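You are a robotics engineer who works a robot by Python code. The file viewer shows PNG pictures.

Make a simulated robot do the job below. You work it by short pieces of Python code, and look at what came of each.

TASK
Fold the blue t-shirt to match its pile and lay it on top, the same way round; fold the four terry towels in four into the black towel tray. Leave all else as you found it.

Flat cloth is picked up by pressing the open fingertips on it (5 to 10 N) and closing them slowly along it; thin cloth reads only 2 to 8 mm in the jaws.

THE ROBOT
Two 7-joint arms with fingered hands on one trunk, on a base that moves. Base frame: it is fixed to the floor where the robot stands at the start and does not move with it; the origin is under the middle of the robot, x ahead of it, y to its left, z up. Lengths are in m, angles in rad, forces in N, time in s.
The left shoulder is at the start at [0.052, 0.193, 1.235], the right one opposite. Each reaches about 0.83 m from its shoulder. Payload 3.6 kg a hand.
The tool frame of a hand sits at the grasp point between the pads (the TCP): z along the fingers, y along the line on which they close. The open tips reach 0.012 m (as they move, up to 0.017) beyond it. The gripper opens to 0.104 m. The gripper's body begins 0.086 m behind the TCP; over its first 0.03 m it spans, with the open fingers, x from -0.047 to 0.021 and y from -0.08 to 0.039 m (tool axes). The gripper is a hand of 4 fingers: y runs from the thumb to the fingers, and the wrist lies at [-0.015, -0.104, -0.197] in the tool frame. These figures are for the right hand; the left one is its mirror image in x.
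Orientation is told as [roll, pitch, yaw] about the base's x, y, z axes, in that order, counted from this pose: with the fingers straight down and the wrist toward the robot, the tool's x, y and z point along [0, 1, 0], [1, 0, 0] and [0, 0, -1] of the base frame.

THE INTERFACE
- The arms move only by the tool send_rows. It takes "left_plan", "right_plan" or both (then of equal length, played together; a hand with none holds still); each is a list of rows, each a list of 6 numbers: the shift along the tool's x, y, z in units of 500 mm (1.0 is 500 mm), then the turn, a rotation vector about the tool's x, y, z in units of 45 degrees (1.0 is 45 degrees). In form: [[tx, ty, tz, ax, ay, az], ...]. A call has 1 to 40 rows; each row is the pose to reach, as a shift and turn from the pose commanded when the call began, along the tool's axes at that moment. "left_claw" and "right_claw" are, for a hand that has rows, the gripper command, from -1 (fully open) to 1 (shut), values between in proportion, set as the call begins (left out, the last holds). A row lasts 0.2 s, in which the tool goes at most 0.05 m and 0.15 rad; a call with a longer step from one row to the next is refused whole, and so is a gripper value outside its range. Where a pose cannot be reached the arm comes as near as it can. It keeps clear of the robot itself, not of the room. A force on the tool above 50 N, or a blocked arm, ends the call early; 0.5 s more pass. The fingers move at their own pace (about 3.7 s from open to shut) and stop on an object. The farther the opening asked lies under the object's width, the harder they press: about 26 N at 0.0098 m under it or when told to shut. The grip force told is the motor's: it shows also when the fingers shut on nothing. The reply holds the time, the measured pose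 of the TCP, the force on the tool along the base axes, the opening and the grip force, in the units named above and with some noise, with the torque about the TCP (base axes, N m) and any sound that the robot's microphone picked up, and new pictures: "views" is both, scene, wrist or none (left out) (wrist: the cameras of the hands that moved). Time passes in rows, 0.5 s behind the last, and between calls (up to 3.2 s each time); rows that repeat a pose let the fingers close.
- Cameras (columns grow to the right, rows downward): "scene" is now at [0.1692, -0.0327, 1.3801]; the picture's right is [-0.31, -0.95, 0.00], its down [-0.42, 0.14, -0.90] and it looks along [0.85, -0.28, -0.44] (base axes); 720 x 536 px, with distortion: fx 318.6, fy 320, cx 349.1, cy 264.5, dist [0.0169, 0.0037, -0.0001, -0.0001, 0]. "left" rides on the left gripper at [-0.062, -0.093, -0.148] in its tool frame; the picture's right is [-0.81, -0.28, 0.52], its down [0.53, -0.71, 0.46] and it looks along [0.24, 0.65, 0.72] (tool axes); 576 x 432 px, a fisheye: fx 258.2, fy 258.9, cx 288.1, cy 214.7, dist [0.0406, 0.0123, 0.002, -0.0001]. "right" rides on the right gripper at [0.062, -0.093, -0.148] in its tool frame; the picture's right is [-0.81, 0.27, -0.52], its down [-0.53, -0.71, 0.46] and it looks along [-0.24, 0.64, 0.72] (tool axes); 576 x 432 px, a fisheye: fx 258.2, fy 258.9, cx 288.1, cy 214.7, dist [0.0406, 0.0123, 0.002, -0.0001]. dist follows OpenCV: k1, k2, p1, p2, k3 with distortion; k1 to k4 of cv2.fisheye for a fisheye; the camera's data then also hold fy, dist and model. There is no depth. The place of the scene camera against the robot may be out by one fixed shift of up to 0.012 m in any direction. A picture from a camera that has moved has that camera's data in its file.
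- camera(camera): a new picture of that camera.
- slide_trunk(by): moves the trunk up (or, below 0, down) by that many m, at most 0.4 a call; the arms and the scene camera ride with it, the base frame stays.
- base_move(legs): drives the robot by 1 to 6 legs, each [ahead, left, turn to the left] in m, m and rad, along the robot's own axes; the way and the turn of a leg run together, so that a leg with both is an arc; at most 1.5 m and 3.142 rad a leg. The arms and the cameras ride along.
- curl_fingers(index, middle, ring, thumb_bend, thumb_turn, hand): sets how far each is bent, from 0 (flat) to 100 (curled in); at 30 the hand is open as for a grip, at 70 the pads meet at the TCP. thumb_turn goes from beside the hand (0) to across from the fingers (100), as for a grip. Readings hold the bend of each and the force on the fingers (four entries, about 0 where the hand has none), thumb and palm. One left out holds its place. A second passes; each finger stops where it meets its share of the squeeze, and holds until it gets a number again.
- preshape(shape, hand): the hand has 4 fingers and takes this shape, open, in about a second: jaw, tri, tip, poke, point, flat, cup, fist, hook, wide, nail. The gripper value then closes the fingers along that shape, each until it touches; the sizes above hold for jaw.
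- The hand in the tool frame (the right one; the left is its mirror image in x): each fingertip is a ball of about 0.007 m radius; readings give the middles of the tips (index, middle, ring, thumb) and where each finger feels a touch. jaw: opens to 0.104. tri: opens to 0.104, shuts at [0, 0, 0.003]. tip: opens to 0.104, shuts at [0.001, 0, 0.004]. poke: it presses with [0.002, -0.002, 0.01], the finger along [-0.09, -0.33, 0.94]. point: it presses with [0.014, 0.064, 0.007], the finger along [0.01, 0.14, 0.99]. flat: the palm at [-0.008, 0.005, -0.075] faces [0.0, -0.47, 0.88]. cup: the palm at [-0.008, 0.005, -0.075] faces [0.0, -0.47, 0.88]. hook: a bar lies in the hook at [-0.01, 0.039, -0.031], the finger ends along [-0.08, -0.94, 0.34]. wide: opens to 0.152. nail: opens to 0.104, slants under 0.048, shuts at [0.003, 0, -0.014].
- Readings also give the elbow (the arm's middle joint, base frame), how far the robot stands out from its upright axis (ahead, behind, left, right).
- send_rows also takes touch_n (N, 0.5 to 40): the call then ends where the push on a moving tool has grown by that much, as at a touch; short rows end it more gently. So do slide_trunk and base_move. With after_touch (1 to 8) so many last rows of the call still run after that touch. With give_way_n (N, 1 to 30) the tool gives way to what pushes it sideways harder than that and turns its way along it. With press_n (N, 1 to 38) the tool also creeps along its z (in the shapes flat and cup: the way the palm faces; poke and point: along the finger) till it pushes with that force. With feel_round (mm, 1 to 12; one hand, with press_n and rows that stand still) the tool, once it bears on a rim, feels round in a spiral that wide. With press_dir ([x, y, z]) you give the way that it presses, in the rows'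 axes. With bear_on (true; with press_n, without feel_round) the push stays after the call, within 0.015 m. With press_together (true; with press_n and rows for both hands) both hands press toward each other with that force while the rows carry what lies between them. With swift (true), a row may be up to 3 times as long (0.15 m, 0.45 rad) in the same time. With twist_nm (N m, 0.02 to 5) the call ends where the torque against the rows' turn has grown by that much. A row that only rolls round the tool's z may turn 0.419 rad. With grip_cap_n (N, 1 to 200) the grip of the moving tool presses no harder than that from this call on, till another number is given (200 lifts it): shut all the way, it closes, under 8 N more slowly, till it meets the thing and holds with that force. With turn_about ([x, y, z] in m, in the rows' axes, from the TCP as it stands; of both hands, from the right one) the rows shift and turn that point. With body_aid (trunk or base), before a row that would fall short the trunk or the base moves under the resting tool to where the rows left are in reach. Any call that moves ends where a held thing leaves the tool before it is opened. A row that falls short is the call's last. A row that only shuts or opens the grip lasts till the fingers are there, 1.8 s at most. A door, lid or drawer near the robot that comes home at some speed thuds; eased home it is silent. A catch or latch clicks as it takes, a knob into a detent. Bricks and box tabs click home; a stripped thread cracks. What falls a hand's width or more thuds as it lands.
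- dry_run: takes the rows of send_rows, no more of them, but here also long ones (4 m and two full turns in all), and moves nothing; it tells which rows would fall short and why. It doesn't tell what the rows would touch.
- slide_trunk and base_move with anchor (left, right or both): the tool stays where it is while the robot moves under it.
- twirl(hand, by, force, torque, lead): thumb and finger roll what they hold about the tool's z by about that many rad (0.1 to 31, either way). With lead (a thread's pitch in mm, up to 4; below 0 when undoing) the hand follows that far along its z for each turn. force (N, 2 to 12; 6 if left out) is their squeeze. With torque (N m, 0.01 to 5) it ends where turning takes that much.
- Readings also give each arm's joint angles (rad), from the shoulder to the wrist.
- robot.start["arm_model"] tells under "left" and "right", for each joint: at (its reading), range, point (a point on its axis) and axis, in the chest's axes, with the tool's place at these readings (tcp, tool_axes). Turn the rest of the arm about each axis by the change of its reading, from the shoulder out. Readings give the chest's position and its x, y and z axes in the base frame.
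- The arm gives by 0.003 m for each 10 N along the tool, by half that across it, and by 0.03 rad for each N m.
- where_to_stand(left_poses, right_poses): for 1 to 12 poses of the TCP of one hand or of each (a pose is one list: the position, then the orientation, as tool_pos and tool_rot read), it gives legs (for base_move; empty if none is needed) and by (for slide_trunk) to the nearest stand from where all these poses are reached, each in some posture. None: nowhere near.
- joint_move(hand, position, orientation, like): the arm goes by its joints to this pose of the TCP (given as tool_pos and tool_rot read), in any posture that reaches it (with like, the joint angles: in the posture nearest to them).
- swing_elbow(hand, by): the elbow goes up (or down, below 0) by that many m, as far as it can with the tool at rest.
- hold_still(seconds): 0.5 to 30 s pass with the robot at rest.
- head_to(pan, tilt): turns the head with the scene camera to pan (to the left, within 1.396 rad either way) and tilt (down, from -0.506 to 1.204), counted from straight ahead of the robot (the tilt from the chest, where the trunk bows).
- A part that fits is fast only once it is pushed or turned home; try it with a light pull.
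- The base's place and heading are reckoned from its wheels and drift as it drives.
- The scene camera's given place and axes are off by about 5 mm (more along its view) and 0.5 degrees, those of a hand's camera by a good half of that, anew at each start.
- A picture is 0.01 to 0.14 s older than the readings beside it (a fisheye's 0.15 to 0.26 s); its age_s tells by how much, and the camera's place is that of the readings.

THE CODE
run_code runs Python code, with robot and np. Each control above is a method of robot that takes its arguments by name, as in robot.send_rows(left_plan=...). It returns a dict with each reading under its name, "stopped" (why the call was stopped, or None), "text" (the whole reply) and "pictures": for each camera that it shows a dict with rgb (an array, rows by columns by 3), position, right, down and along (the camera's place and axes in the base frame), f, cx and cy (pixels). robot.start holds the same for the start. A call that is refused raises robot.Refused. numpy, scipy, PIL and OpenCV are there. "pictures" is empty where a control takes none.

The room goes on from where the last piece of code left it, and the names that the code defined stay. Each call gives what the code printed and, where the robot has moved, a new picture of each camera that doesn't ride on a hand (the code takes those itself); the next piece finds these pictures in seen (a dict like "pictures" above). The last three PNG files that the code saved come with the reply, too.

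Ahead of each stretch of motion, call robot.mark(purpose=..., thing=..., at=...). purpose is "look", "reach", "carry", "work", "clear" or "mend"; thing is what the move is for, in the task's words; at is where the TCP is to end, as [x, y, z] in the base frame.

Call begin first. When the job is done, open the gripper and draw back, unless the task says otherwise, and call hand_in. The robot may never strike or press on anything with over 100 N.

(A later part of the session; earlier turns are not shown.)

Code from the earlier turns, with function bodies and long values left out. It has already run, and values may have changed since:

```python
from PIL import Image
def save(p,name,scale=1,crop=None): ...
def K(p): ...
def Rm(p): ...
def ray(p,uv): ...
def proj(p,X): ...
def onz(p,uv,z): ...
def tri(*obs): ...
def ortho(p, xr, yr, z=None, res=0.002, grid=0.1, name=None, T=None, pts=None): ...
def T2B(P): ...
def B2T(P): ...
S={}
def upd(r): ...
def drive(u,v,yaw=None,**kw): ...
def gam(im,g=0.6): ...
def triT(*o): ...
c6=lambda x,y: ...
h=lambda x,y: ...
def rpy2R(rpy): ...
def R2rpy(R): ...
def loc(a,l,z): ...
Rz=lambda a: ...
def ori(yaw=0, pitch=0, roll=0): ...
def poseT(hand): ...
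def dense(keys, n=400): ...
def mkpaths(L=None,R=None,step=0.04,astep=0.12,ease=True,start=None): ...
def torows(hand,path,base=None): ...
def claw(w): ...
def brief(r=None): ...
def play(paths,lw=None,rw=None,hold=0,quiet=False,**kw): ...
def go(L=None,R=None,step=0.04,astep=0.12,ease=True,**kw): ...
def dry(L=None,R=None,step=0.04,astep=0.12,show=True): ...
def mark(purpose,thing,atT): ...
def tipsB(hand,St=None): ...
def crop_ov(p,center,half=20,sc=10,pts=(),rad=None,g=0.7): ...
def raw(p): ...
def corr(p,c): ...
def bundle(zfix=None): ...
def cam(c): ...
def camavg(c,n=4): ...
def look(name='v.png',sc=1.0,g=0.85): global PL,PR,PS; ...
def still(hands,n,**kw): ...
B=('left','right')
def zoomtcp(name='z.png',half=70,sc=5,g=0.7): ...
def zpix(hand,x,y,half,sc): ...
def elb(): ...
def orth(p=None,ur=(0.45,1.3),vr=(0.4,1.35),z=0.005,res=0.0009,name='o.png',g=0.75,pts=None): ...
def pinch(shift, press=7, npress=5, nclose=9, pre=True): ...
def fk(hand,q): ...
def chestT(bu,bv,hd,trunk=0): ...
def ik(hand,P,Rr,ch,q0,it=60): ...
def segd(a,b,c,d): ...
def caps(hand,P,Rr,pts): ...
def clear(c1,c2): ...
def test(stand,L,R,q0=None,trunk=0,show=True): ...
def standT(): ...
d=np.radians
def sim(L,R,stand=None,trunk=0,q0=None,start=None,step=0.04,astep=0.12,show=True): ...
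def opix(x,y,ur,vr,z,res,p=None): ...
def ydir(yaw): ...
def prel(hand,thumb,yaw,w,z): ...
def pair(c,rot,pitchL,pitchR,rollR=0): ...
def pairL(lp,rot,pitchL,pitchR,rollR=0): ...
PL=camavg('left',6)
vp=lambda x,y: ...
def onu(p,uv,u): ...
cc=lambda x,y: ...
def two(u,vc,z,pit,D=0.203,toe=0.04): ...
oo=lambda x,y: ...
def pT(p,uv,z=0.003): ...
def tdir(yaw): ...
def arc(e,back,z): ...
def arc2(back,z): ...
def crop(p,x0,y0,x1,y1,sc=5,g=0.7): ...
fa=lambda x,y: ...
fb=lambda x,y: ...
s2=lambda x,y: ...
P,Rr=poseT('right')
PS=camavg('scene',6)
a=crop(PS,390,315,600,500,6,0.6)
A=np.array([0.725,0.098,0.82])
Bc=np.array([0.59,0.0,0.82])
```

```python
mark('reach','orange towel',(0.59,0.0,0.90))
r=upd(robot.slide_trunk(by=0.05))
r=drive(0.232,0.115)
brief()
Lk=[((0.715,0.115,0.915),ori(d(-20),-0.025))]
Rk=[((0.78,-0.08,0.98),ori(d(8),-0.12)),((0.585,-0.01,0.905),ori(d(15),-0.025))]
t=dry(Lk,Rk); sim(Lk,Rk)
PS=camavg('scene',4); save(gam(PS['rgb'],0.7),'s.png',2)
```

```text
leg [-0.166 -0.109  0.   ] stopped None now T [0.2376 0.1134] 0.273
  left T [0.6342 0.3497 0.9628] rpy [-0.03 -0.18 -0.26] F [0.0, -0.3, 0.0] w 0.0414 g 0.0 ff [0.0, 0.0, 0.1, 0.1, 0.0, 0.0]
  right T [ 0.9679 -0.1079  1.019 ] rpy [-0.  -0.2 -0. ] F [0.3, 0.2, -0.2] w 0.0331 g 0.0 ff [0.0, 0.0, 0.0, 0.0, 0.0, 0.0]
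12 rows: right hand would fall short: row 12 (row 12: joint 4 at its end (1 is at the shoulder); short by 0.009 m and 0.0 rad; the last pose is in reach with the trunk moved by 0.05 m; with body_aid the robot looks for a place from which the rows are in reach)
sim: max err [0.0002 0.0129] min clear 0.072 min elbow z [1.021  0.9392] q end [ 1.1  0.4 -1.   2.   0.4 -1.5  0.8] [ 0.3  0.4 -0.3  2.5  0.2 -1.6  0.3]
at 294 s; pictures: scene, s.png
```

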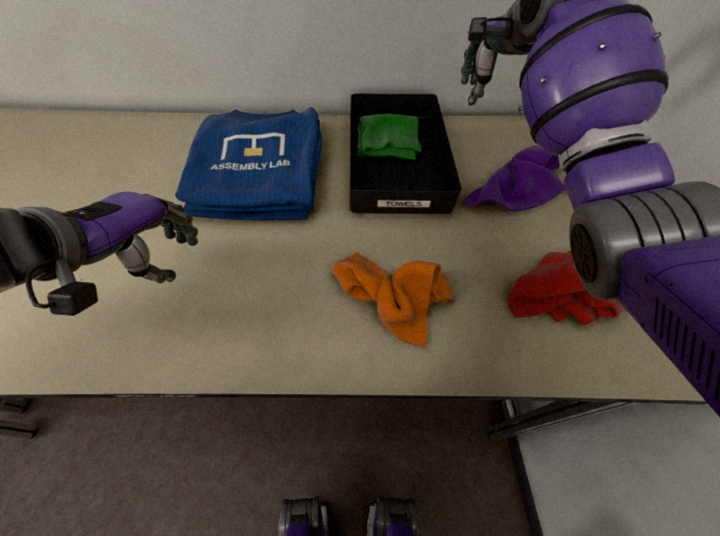

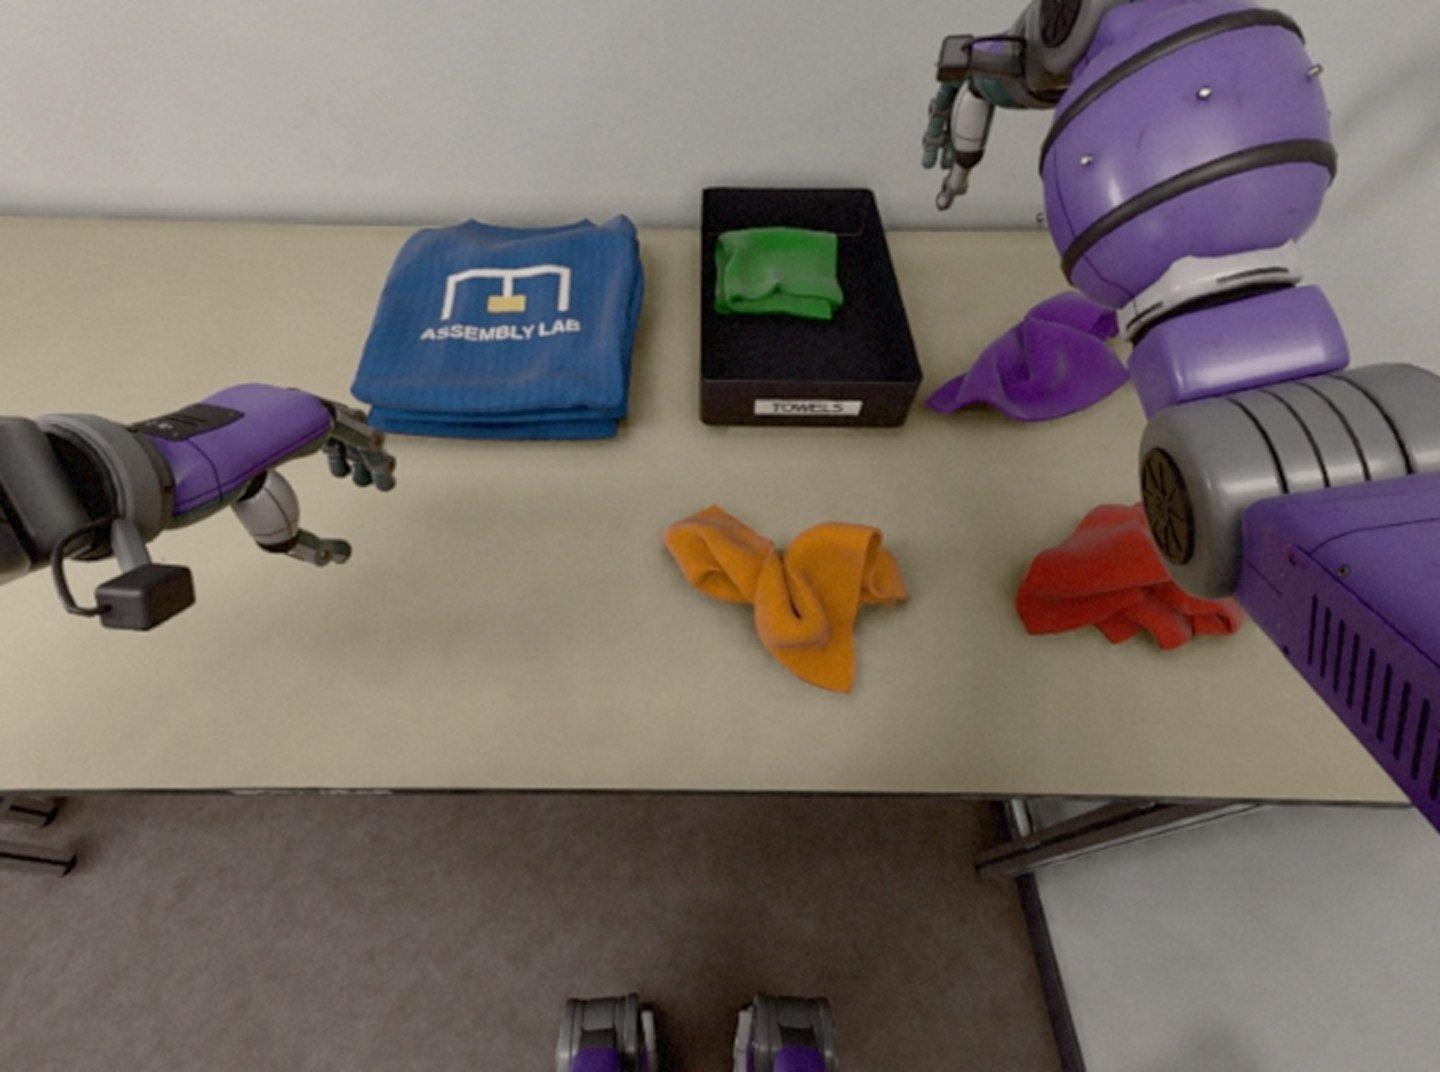

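```python
def sim(L,R,stand=None,trunk=0,q0=None,start=None,step=0.04,astep=0.12,show=True):
    pa=mkpaths(L,R,step,astep,start=start); n=len(next(iter(pa.values())))
    for hd_ in B:
        if hd_ not in pa: pa[hd_]=[poseT(hd_) if start is None else start[hd_]]*n
    stand=standT() if stand is None else stand
    q=dict(q0) if q0 else {hd_:S[hd_+'_joint angles'] for hd_ in B}; ez=[];cl=[];er=[];ev=[];j4=[]
    for a,b in zip(pa['left'],pa['right']):
        o=test(stand,a,b,q,trunk,False); q={k:o[k][0] for k in B}
        ez.append([o[k][2][3][2] for k in B]); ev.append(o['right'][2][3][1]); cl.append(clear(o['left'][3],o['right'][3])); er.append([o[k][1] for k in B]); j4.append([q[k][3] for k in B])
    if show: print('sim: max err',np.max(er,0),'min clear %.3f'%min(cl),'min elbow z',np.min(ez,0),'R elbow v min %.2f'%min(ev),'j4 max',np.round(np.max(j4,0),2),'q end',np.round(q['left'],1),np.round(q['right'],1))
    return q
PSa=PS
Lk=[((0.70,0.13,0.905),ori(d(-20),-0.025))]
Rk=[((0.78,-0.08,0.97),ori(d(8),-0.12)),((0.60,-0.02,0.89),ori(d(20),0.0))]
t=dry(Lk,Rk); sim(Lk,Rk)
if 'every row' in t:
    go(Lk,Rk,lw=0.034,rw=0.034); look(); elb()
```

```text
12 rows: every row is in reach
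sim: max err [0.0003 0.    ] min clear 0.091 min elbow z [1.0162 0.9573] R elbow v min -0.22 j4 max [2.47 2.45] q end [ 1.   0.5 -1.   2.1  0.4 -1.5  0.8] [ 0.3  0.5 -0.3  2.5  0.3 -1.5  0.3]
stopped: None | t 296.6 | []
  left T [0.6996 0.1294 0.9054] rpy [ 0.   -0.03 -0.35] F [0.0, -0.3, 0.2] w 0.0331 g 0.2 ff [0.1, 0.0, 0.0, 0.1, 0.0, 0.0]
  right T [ 0.599  -0.0202  0.8906] rpy [ 0.   -0.    0.35] F [0.6, 0.2, -0.1] w 0.0331 g 0.2 ff [0.0, 0.0, 0.0, 0.0, 0.1, 0.0]
  elbows T [0.4777 0.4301 1.018 ] [ 0.2971 -0.2223  0.9569]
at 297 s; pictures: scene, v.png
```

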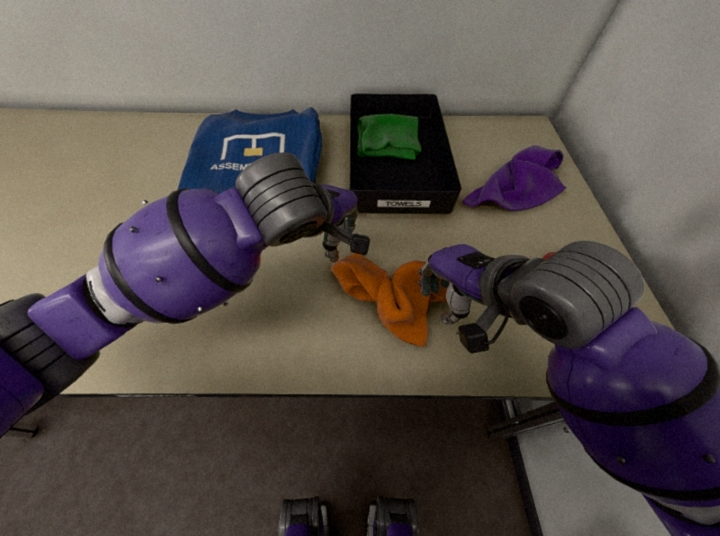

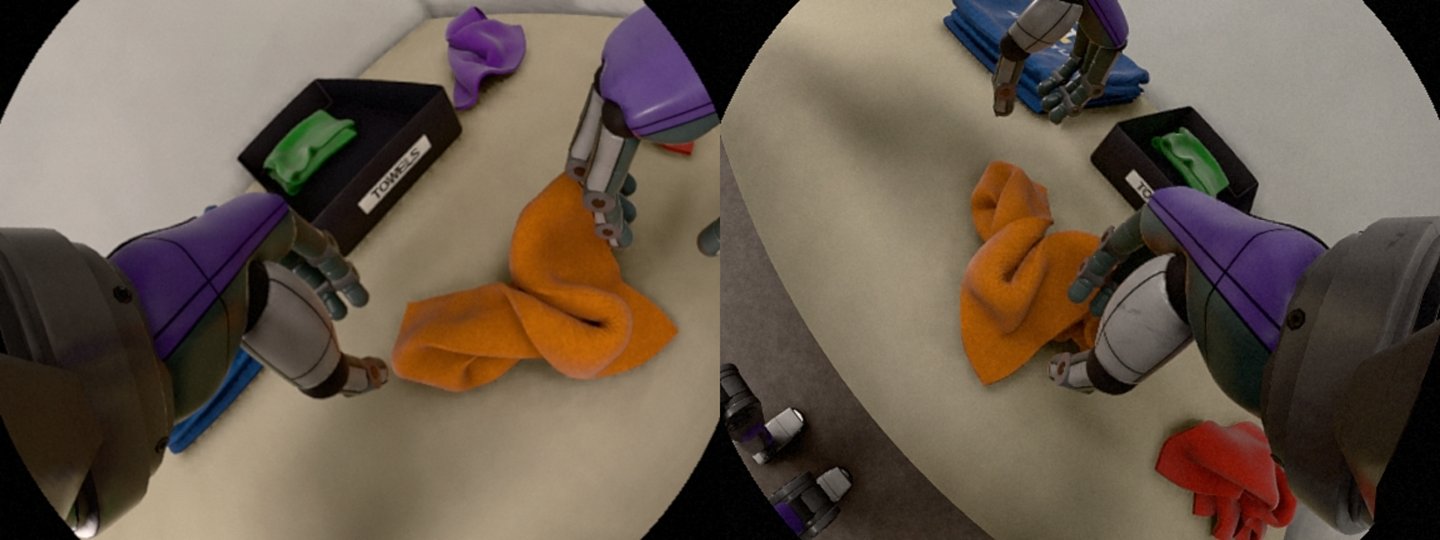

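```python
PL=camavg('left',5);PR=camavg('right',5)
save(crop(PL,300,125,560,325,5.5,0.6),'a.png'); save(crop(PR,175,115,335,320,5.5,0.6),'b.png'); save(crop(PSa,325,240,465,355,9,0.6),'z.png')
```

```text
at 297 s; pictures: a.png, b.png, z.png
```

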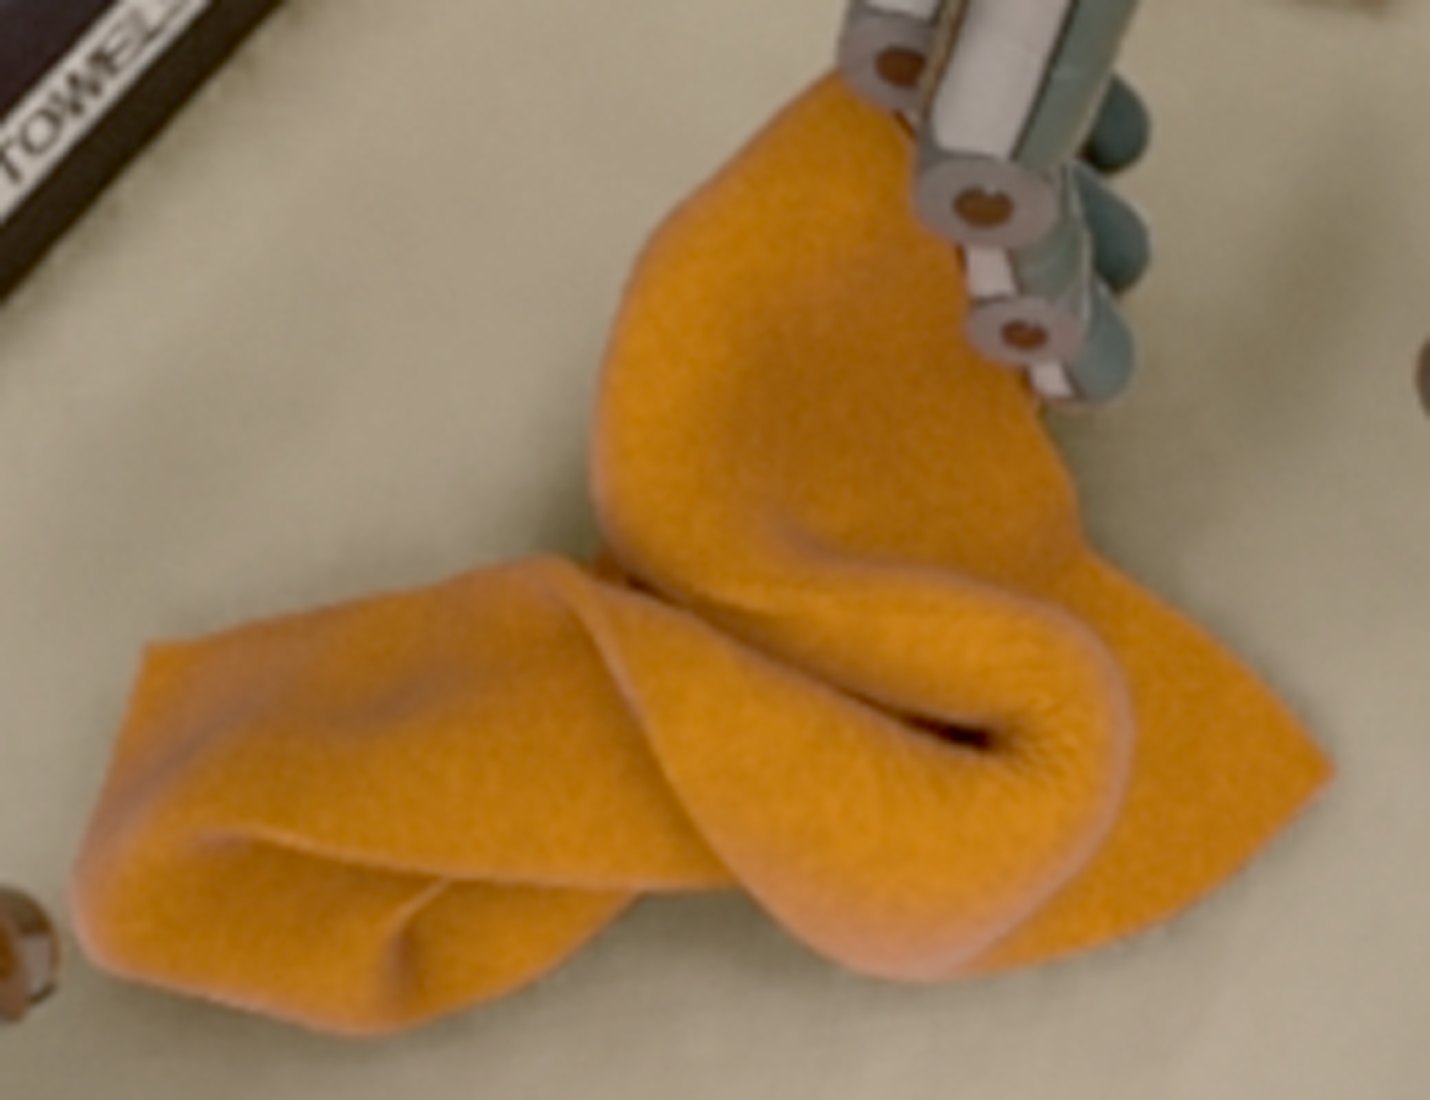

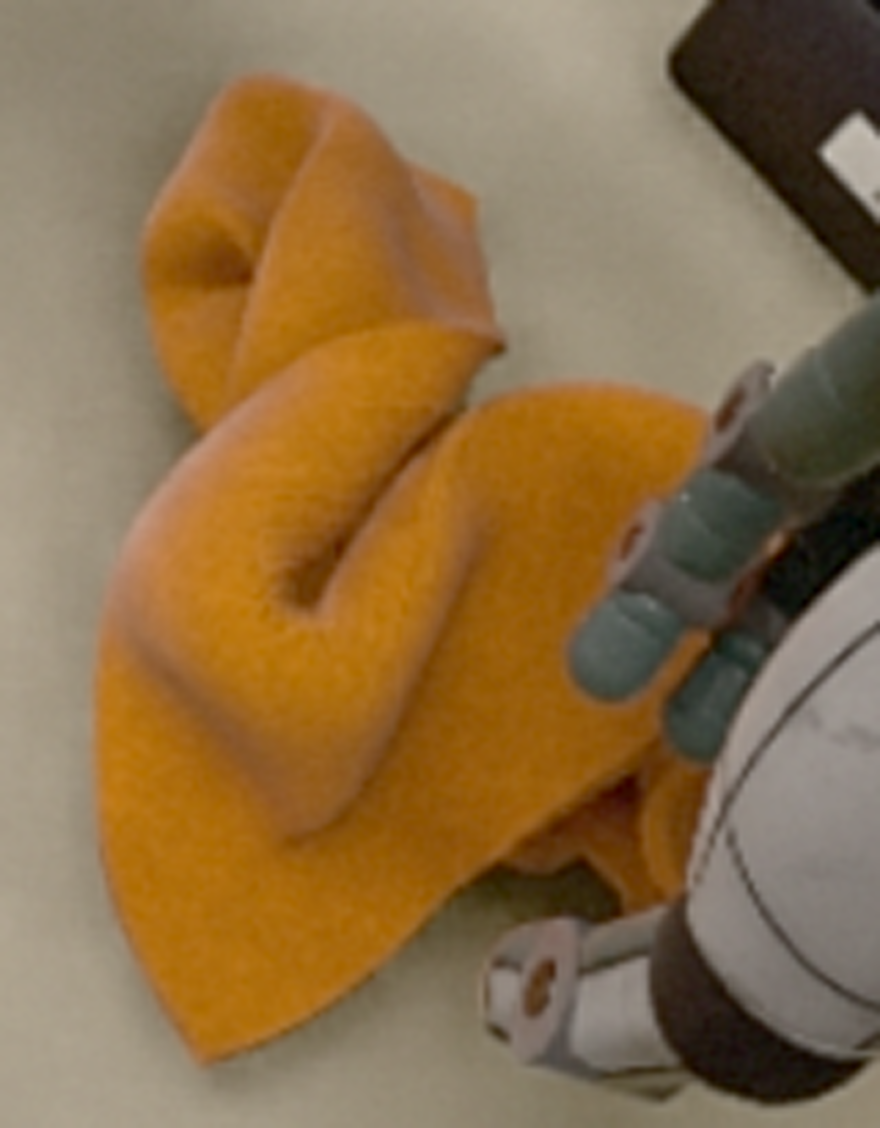

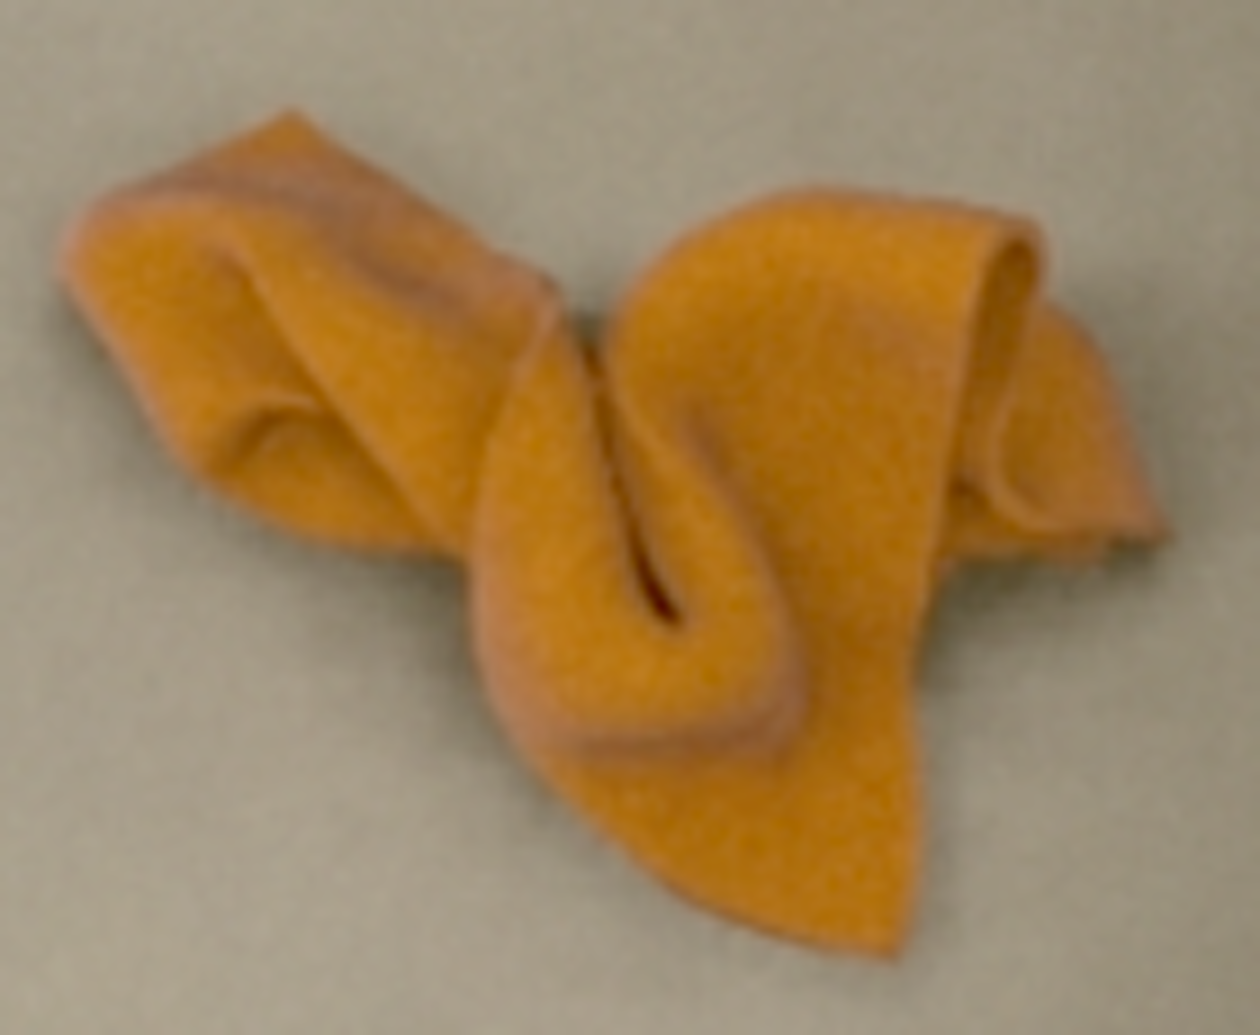

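```python
def cp(x0,y0,sc): return lambda x,y:(x0+(x+0.5)/sc-0.5,y0+(y+0.5)/sc-0.5)
fl=cp(300,125,5.5); fr=cp(175,115,5.5); fs=cp(325,240,9)
for nm,l,r_,s in (('A',(146,647),(476,203),(293,108)),('Bc',(1335,768),(205,1063),(898,960)),('turn',(555,558),(502,345),(553,292)),('ridgeA',(215,835),(325,110),(220,235)),('U end',(990,740),(305,600),(672,622)),('U tip',(1125,690),(295,835),(790,740))):
    X,e=triT((PL,fl(*l)),(PR,fr(*r_)),(PSa,fs(*s))); print(nm,np.round(X,4),e)
def both(ur,vr,z,name='o.png',res=0.0004,g=0.6,ps=None):
    ims=[]
    for p in (ps or (PL,PR)):
        orth(p,ur,vr,z=z,res=res,name='_t.png',g=g); ims.append(np.array(Image.open('_t.png')))
    Image.fromarray(np.hstack(ims)).save(name)
both((0.53,0.78),(-0.1,0.17),0.006,res=0.00035)
import os; os.remove('_t.png')
```

```text
A [0.7606 0.0974 0.7995] [[-0.2, 0.3], [0.4, 0.1], [-0.0, 0.1]]
Bc [ 0.5632 -0.0119  0.8036] [[0.1, 1.4], [0.6, 0.9], [-0.1, -0.6]]
turn [0.6756 0.0489 0.8562] [[-0.4, 1.4], [0.3, -0.1], [0.5, -0.1]]
ridgeA [0.6945 0.1138 0.8455] [[-0.8, 0.5], [0.8, -0.1], [0.1, 0.5]]
U end [0.609  0.0328 0.8513] [[0.7, 0.3], [-0.1, 1.0], [-0.4, -0.7]]
U tip [0.5979 0.0061 0.8218] [[0.1, 3.3], [2.2, -0.3], [0.6, -0.1]]
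at 297 s; pictures: o.png
```

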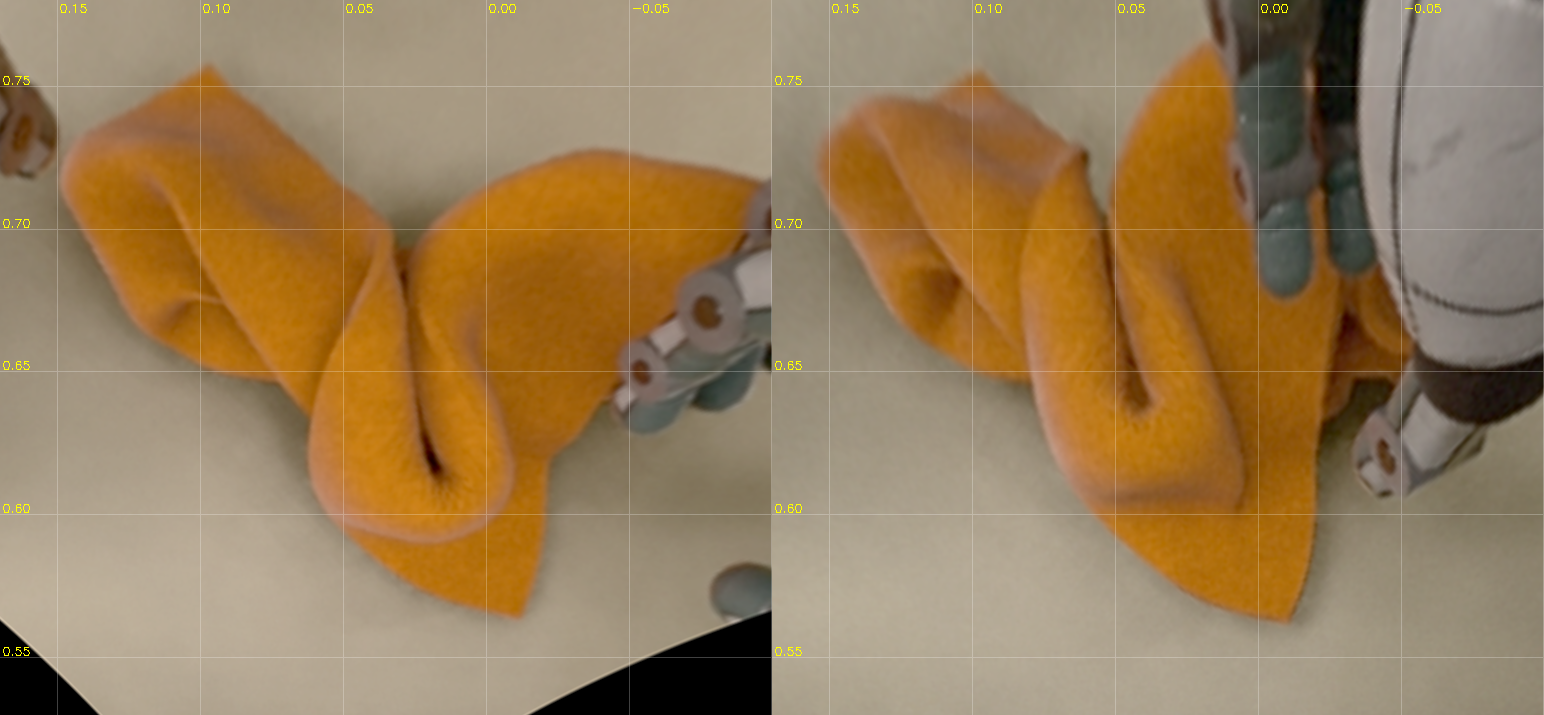

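```python
Lk=[((0.7215,0.1055,0.86),ori(d(-15),0.0)),((0.7225,0.1045,0.822),ori(d(-15),0.0))]
Rk=[((0.597,-0.009,0.855),ori(d(2),-0.025)),((0.599,-0.007,0.822),ori(d(0),-0.025))]
t=dry(Lk,Rk); sim(Lk,Rk)
if 'every row' in t:
    mark('reach','orange towel',(0.599,-0.007,0.81))
    go(Lk,Rk,lw=0.029,rw=0.029,step=0.022); look(); zoomtcp(half=80,sc=5)
    print(B2T(tipsB('left')).round(4),B2T(tipsB('right')).round(4))
```

```text
5 rows: every row is in reach
sim: max err [0.0002 0.    ] min clear 0.044 min elbow z [0.9942 0.9378] R elbow v min -0.22 j4 max [2.02 2.45] q end [ 1.   0.4 -1.1  1.8  0.2 -1.3  0.9] [ 0.1  0.3 -0.4  2.3 -0.1 -1.4  0.5]
stopped: None | t 298.1 | []
  left T [0.7224 0.1049 0.8214] rpy [ 0.    0.   -0.26] F [0.2, -0.2, 0.2] w 0.0284 g 0.0 ff [0.1, 0.1, 0.0, 0.0, 0.0, 0.1]
  right T [ 0.599  -0.0074  0.822 ] rpy [-0.   -0.02  0.  ] F [0.4, 0.4, 0.9] w 0.0288 g 0.1 ff [0.0, 0.0, 0.0, 0.0, 0.0, 0.0]
[[0.7413 0.094  0.8173]
 [0.7467 0.1105 0.8179]
 [0.7503 0.1262 0.8223]
 [0.6997 0.1103 0.8183]] [[ 0.6212 -0.0011  0.8187]
 [ 0.62   -0.0183  0.8183]
 [ 0.6208 -0.0344  0.8219]
 [ 0.5765 -0.0074  0.8185]]
at 298 s; pictures: scene, v.png, z.png
```

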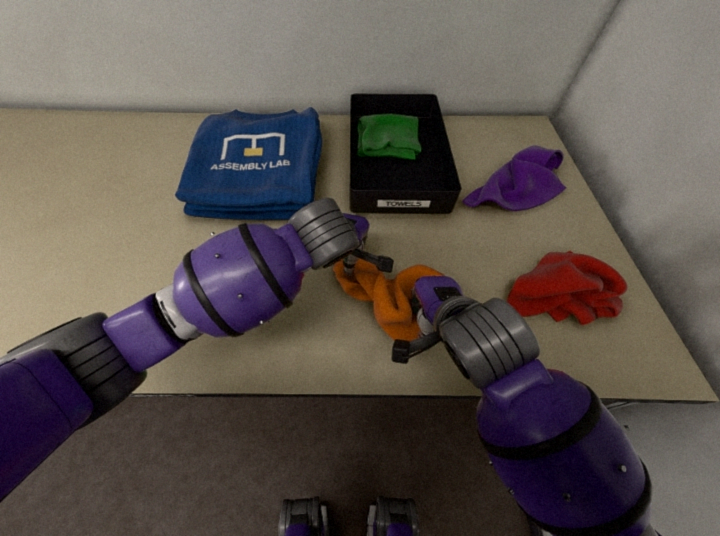

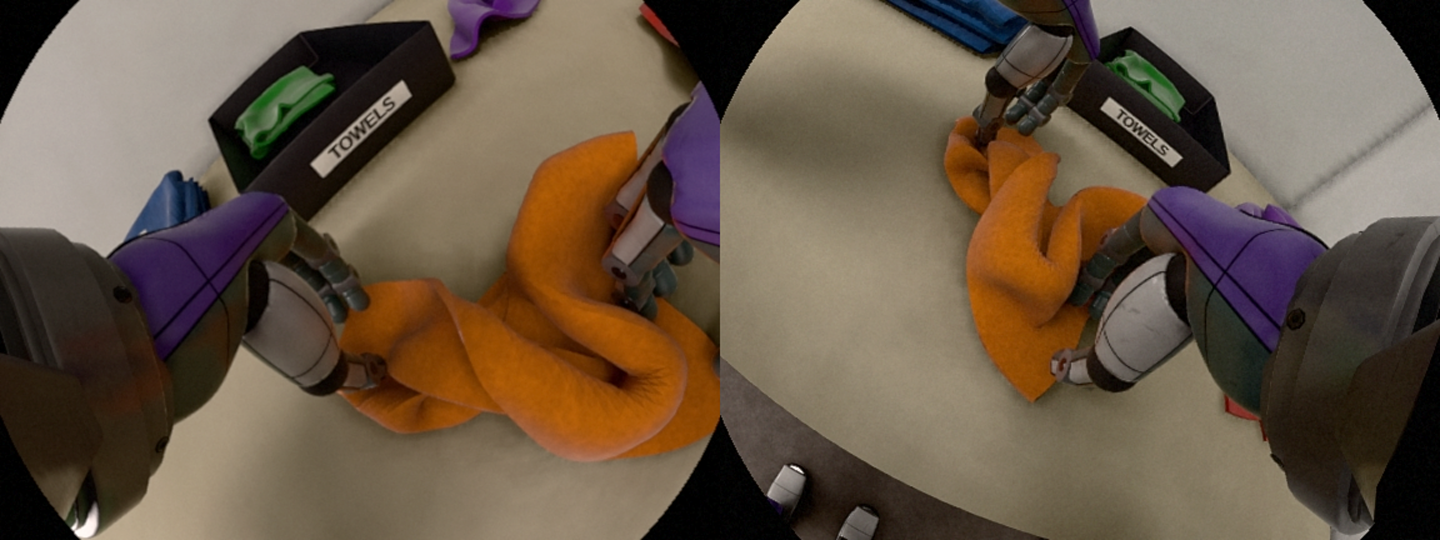

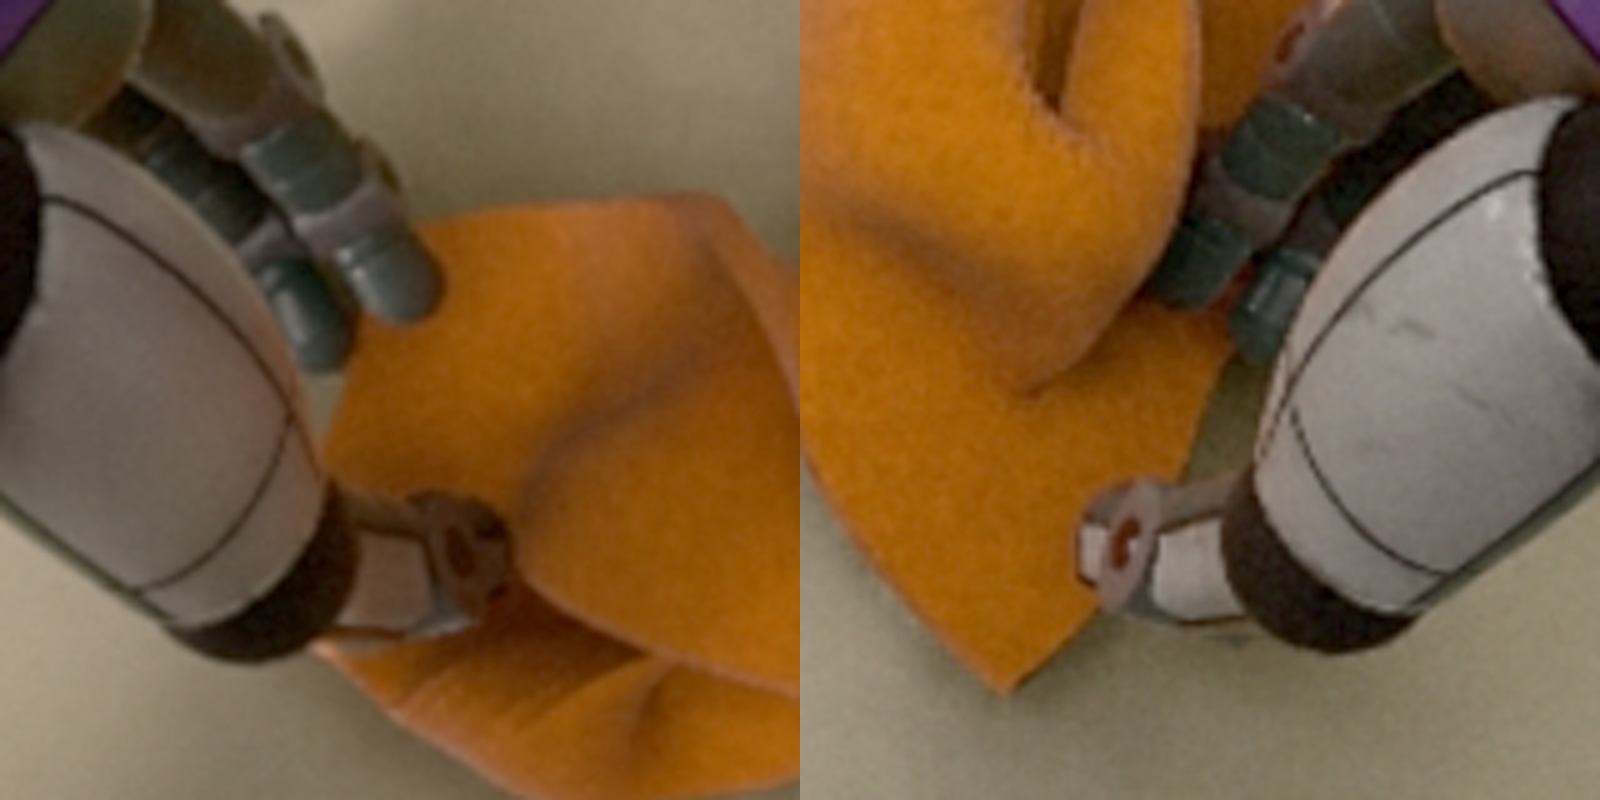

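```python
def land(z=0.802,half=70,sc=6,name='z.png',g=0.6):
    ims=[]
    for p,hd_ in ((PL,'left'),(PR,'right')):
        t_=tipsB(hd_).copy(); t_[:,2]=z
        ims.append(crop_ov(p,proj(p,np.array(S[hd_+'_tool_pos']))[0],half,sc,pts=list(t_),rad=0.003,g=g))
    Image.fromarray(np.hstack(ims)).save(name)
land()
```

```text
at 298 s; pictures: z.png
```

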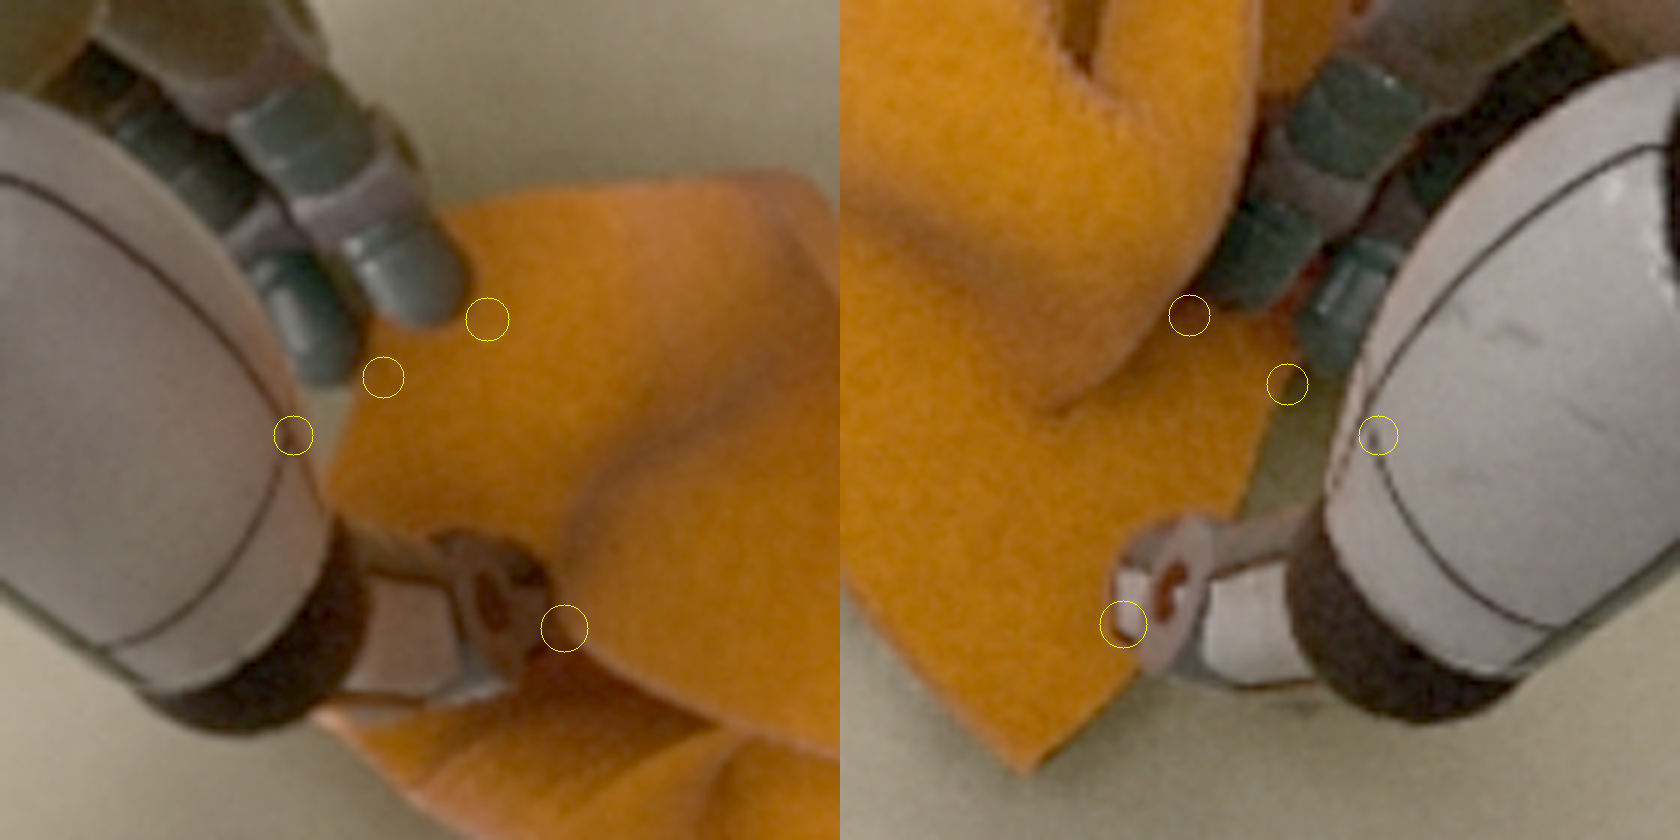

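```python
mark('work','orange towel',(0.599,-0.004,0.81))
Pl,Rl=poseT('left'); Pr,Rr=poseT('right')
go([(Pl+[0.001,0,-0.003],Rl)],[(Pr+[0.001,0.004,-0.004],Rr)],quiet=True)
pinch({'left':(0,0,0),'right':(0,0,0)},press=7,npress=5,nclose=8)
Pl,Rl=poseT('left'); Pr,Rr=poseT('right')
go([Pl+[0,0.002,0.025],Pl+[-0.005,0.02,0.07]],[Pr+[0,0,0.025],Pr+[0.012,-0.015,0.07]],step=0.02)
look(); zoomtcp(half=90,sc=4.5)
```

```text
stopped: None | t 300.2 | []
  left T [0.7231 0.1043 0.8165] rpy [-0.    0.   -0.26] F [-1.0, -0.2, 7.2] w 0.0284 g 0.1 ff [0.0, 0.1, 0.0, 0.0, 0.0, 0.0]
  right T [ 0.6001 -0.0037  0.815 ] rpy [-0.01 -0.03  0.  ] F [-0.2, -0.1, 6.0] w 0.0302 g 0.0 ff [0.1, 0.0, 0.0, 0.0, 0.1, 0.1]
stopped: None | t 303.6 | []
  left T [0.723  0.1046 0.8162] rpy [ 0.   -0.   -0.26] F [-1.5, 0.4, 7.2] w 0.0 g 26.2 ff [0.0, 0.0, 0.0, 0.1, 0.0, 0.1]
  right T [ 0.6001 -0.003   0.8147] rpy [-0.   -0.02  0.  ] F [-0.7, -0.2, 7.0] w 0.0 g 26.2 ff [0.0, 0.0, 0.0, 0.0, 0.1, 0.0]
stopped: None | t 305.1 | []
  left T [0.7182 0.1248 0.8827] rpy [ 0.    0.   -0.26] F [0.0, -0.4, -0.1] w 0.0 g 25.8 ff [0.1, 0.0, 0.0, 0.1, 0.0, 0.1]
  right T [ 0.612  -0.0191  0.8822] rpy [-0.   -0.02  0.  ] F [0.4, 0.2, -0.3] w 0.0 g 26.0 ff [0.1, 0.0, 0.0, 0.0, 0.0, 0.0]
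at 305 s; pictures: scene, v.png, z.png
```

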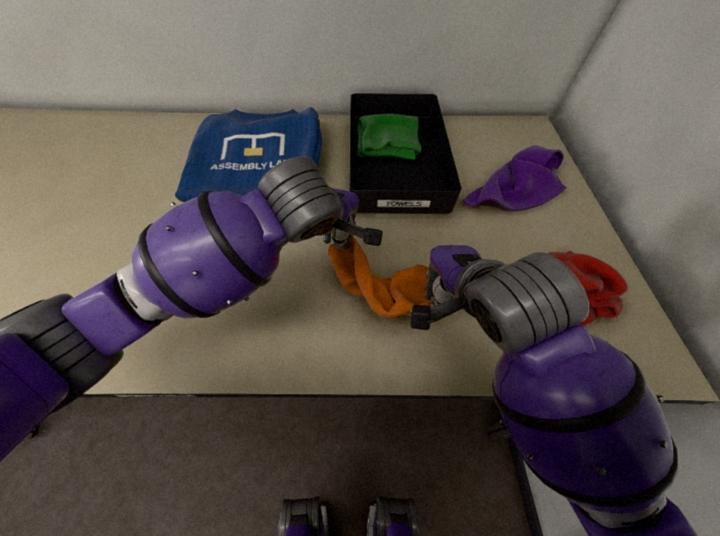

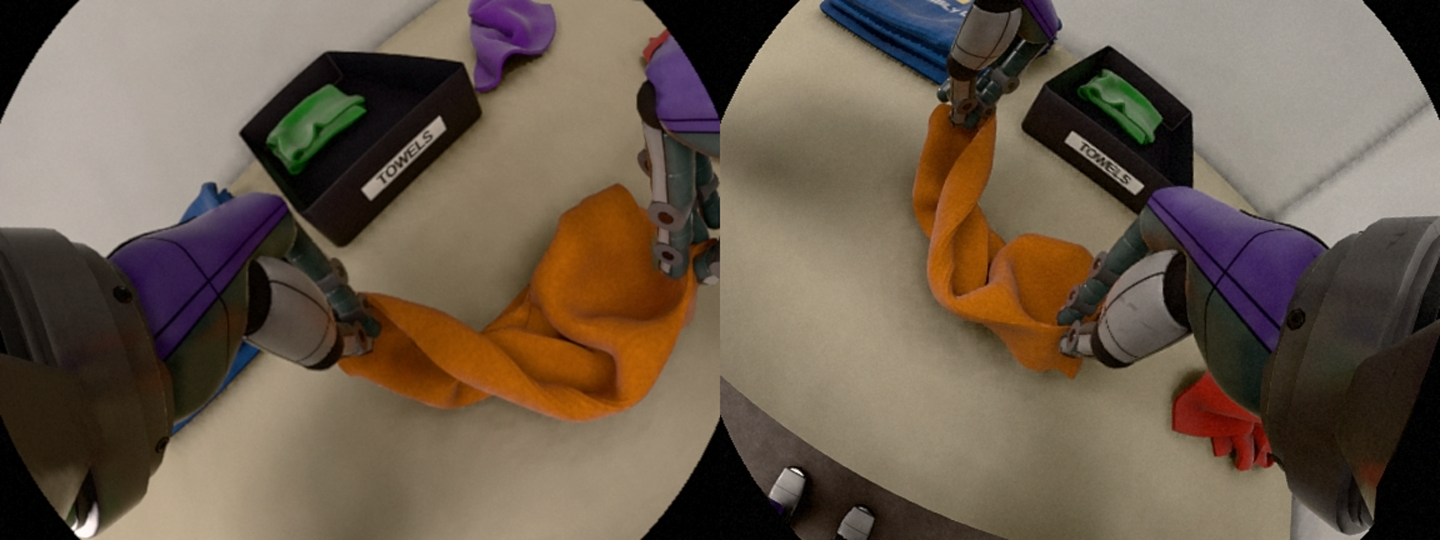

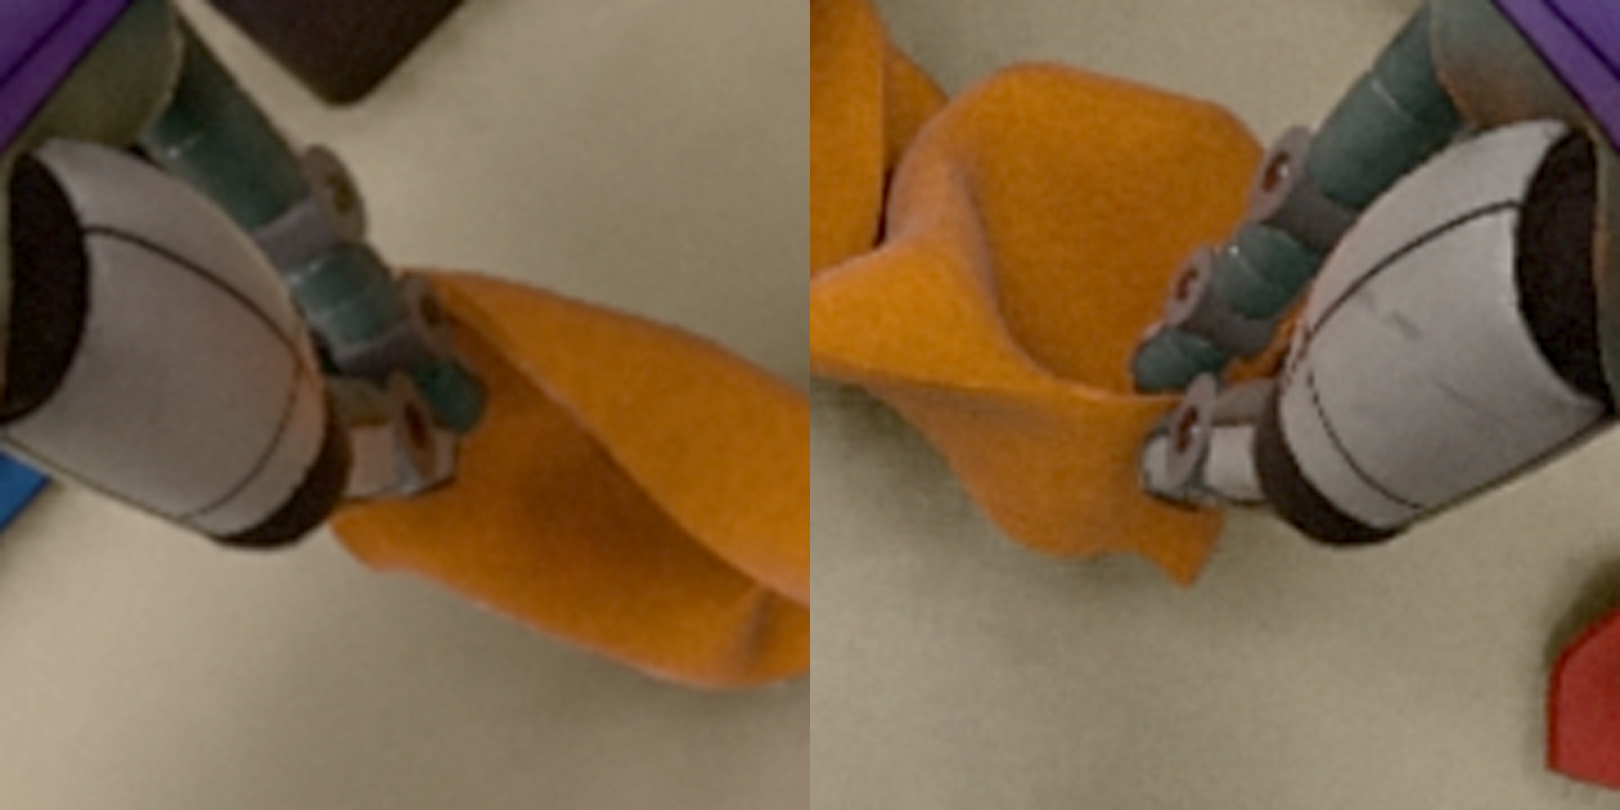

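```python
Lk=[((0.715,0.185,0.99),ori(d(-15),-0.1)),((0.72,0.228,1.125),ori(d(-15),-0.3))]
Rk=[((0.675,-0.02,0.99),ori(d(8),-0.1)),((0.72,-0.002,1.125),ori(d(15),-0.3))]
t=dry(Lk,Rk); sim(Lk,Rk)
if 'every row' in t:
    mark('work','orange towel',(0.72,-0.002,1.125))
    go(Lk,Rk,step=0.03); look()
```

```text
8 rows: every row is in reach
sim: max err [0. 0.] min clear 0.060 min elbow z [1.0144 0.9346] R elbow v min -0.17 j4 max [2.37 2.43] q end [ 1.3  0.7 -0.6  2.4  0.7 -1.7  0.8] [ 1.   0.2 -0.2  2.4  0.4 -2.   0.3]
stopped: None | t 307.6 | []
  left T [0.7213 0.2278 1.125 ] rpy [ 0.   -0.3  -0.26] F [-0.1, -0.9, 0.2] w 0.0 g 26.4 ff [0.0, 0.0, 0.0, 0.0, 0.0, 0.1]
  right T [ 0.7197 -0.0014  1.1245] rpy [ 0.   -0.3   0.26] F [0.4, 0.4, -0.6] w 0.0 g 25.3 ff [0.1, 0.0, 0.1, 0.0, 0.0, 0.1]
at 310 s; pictures: scene, v.png
```

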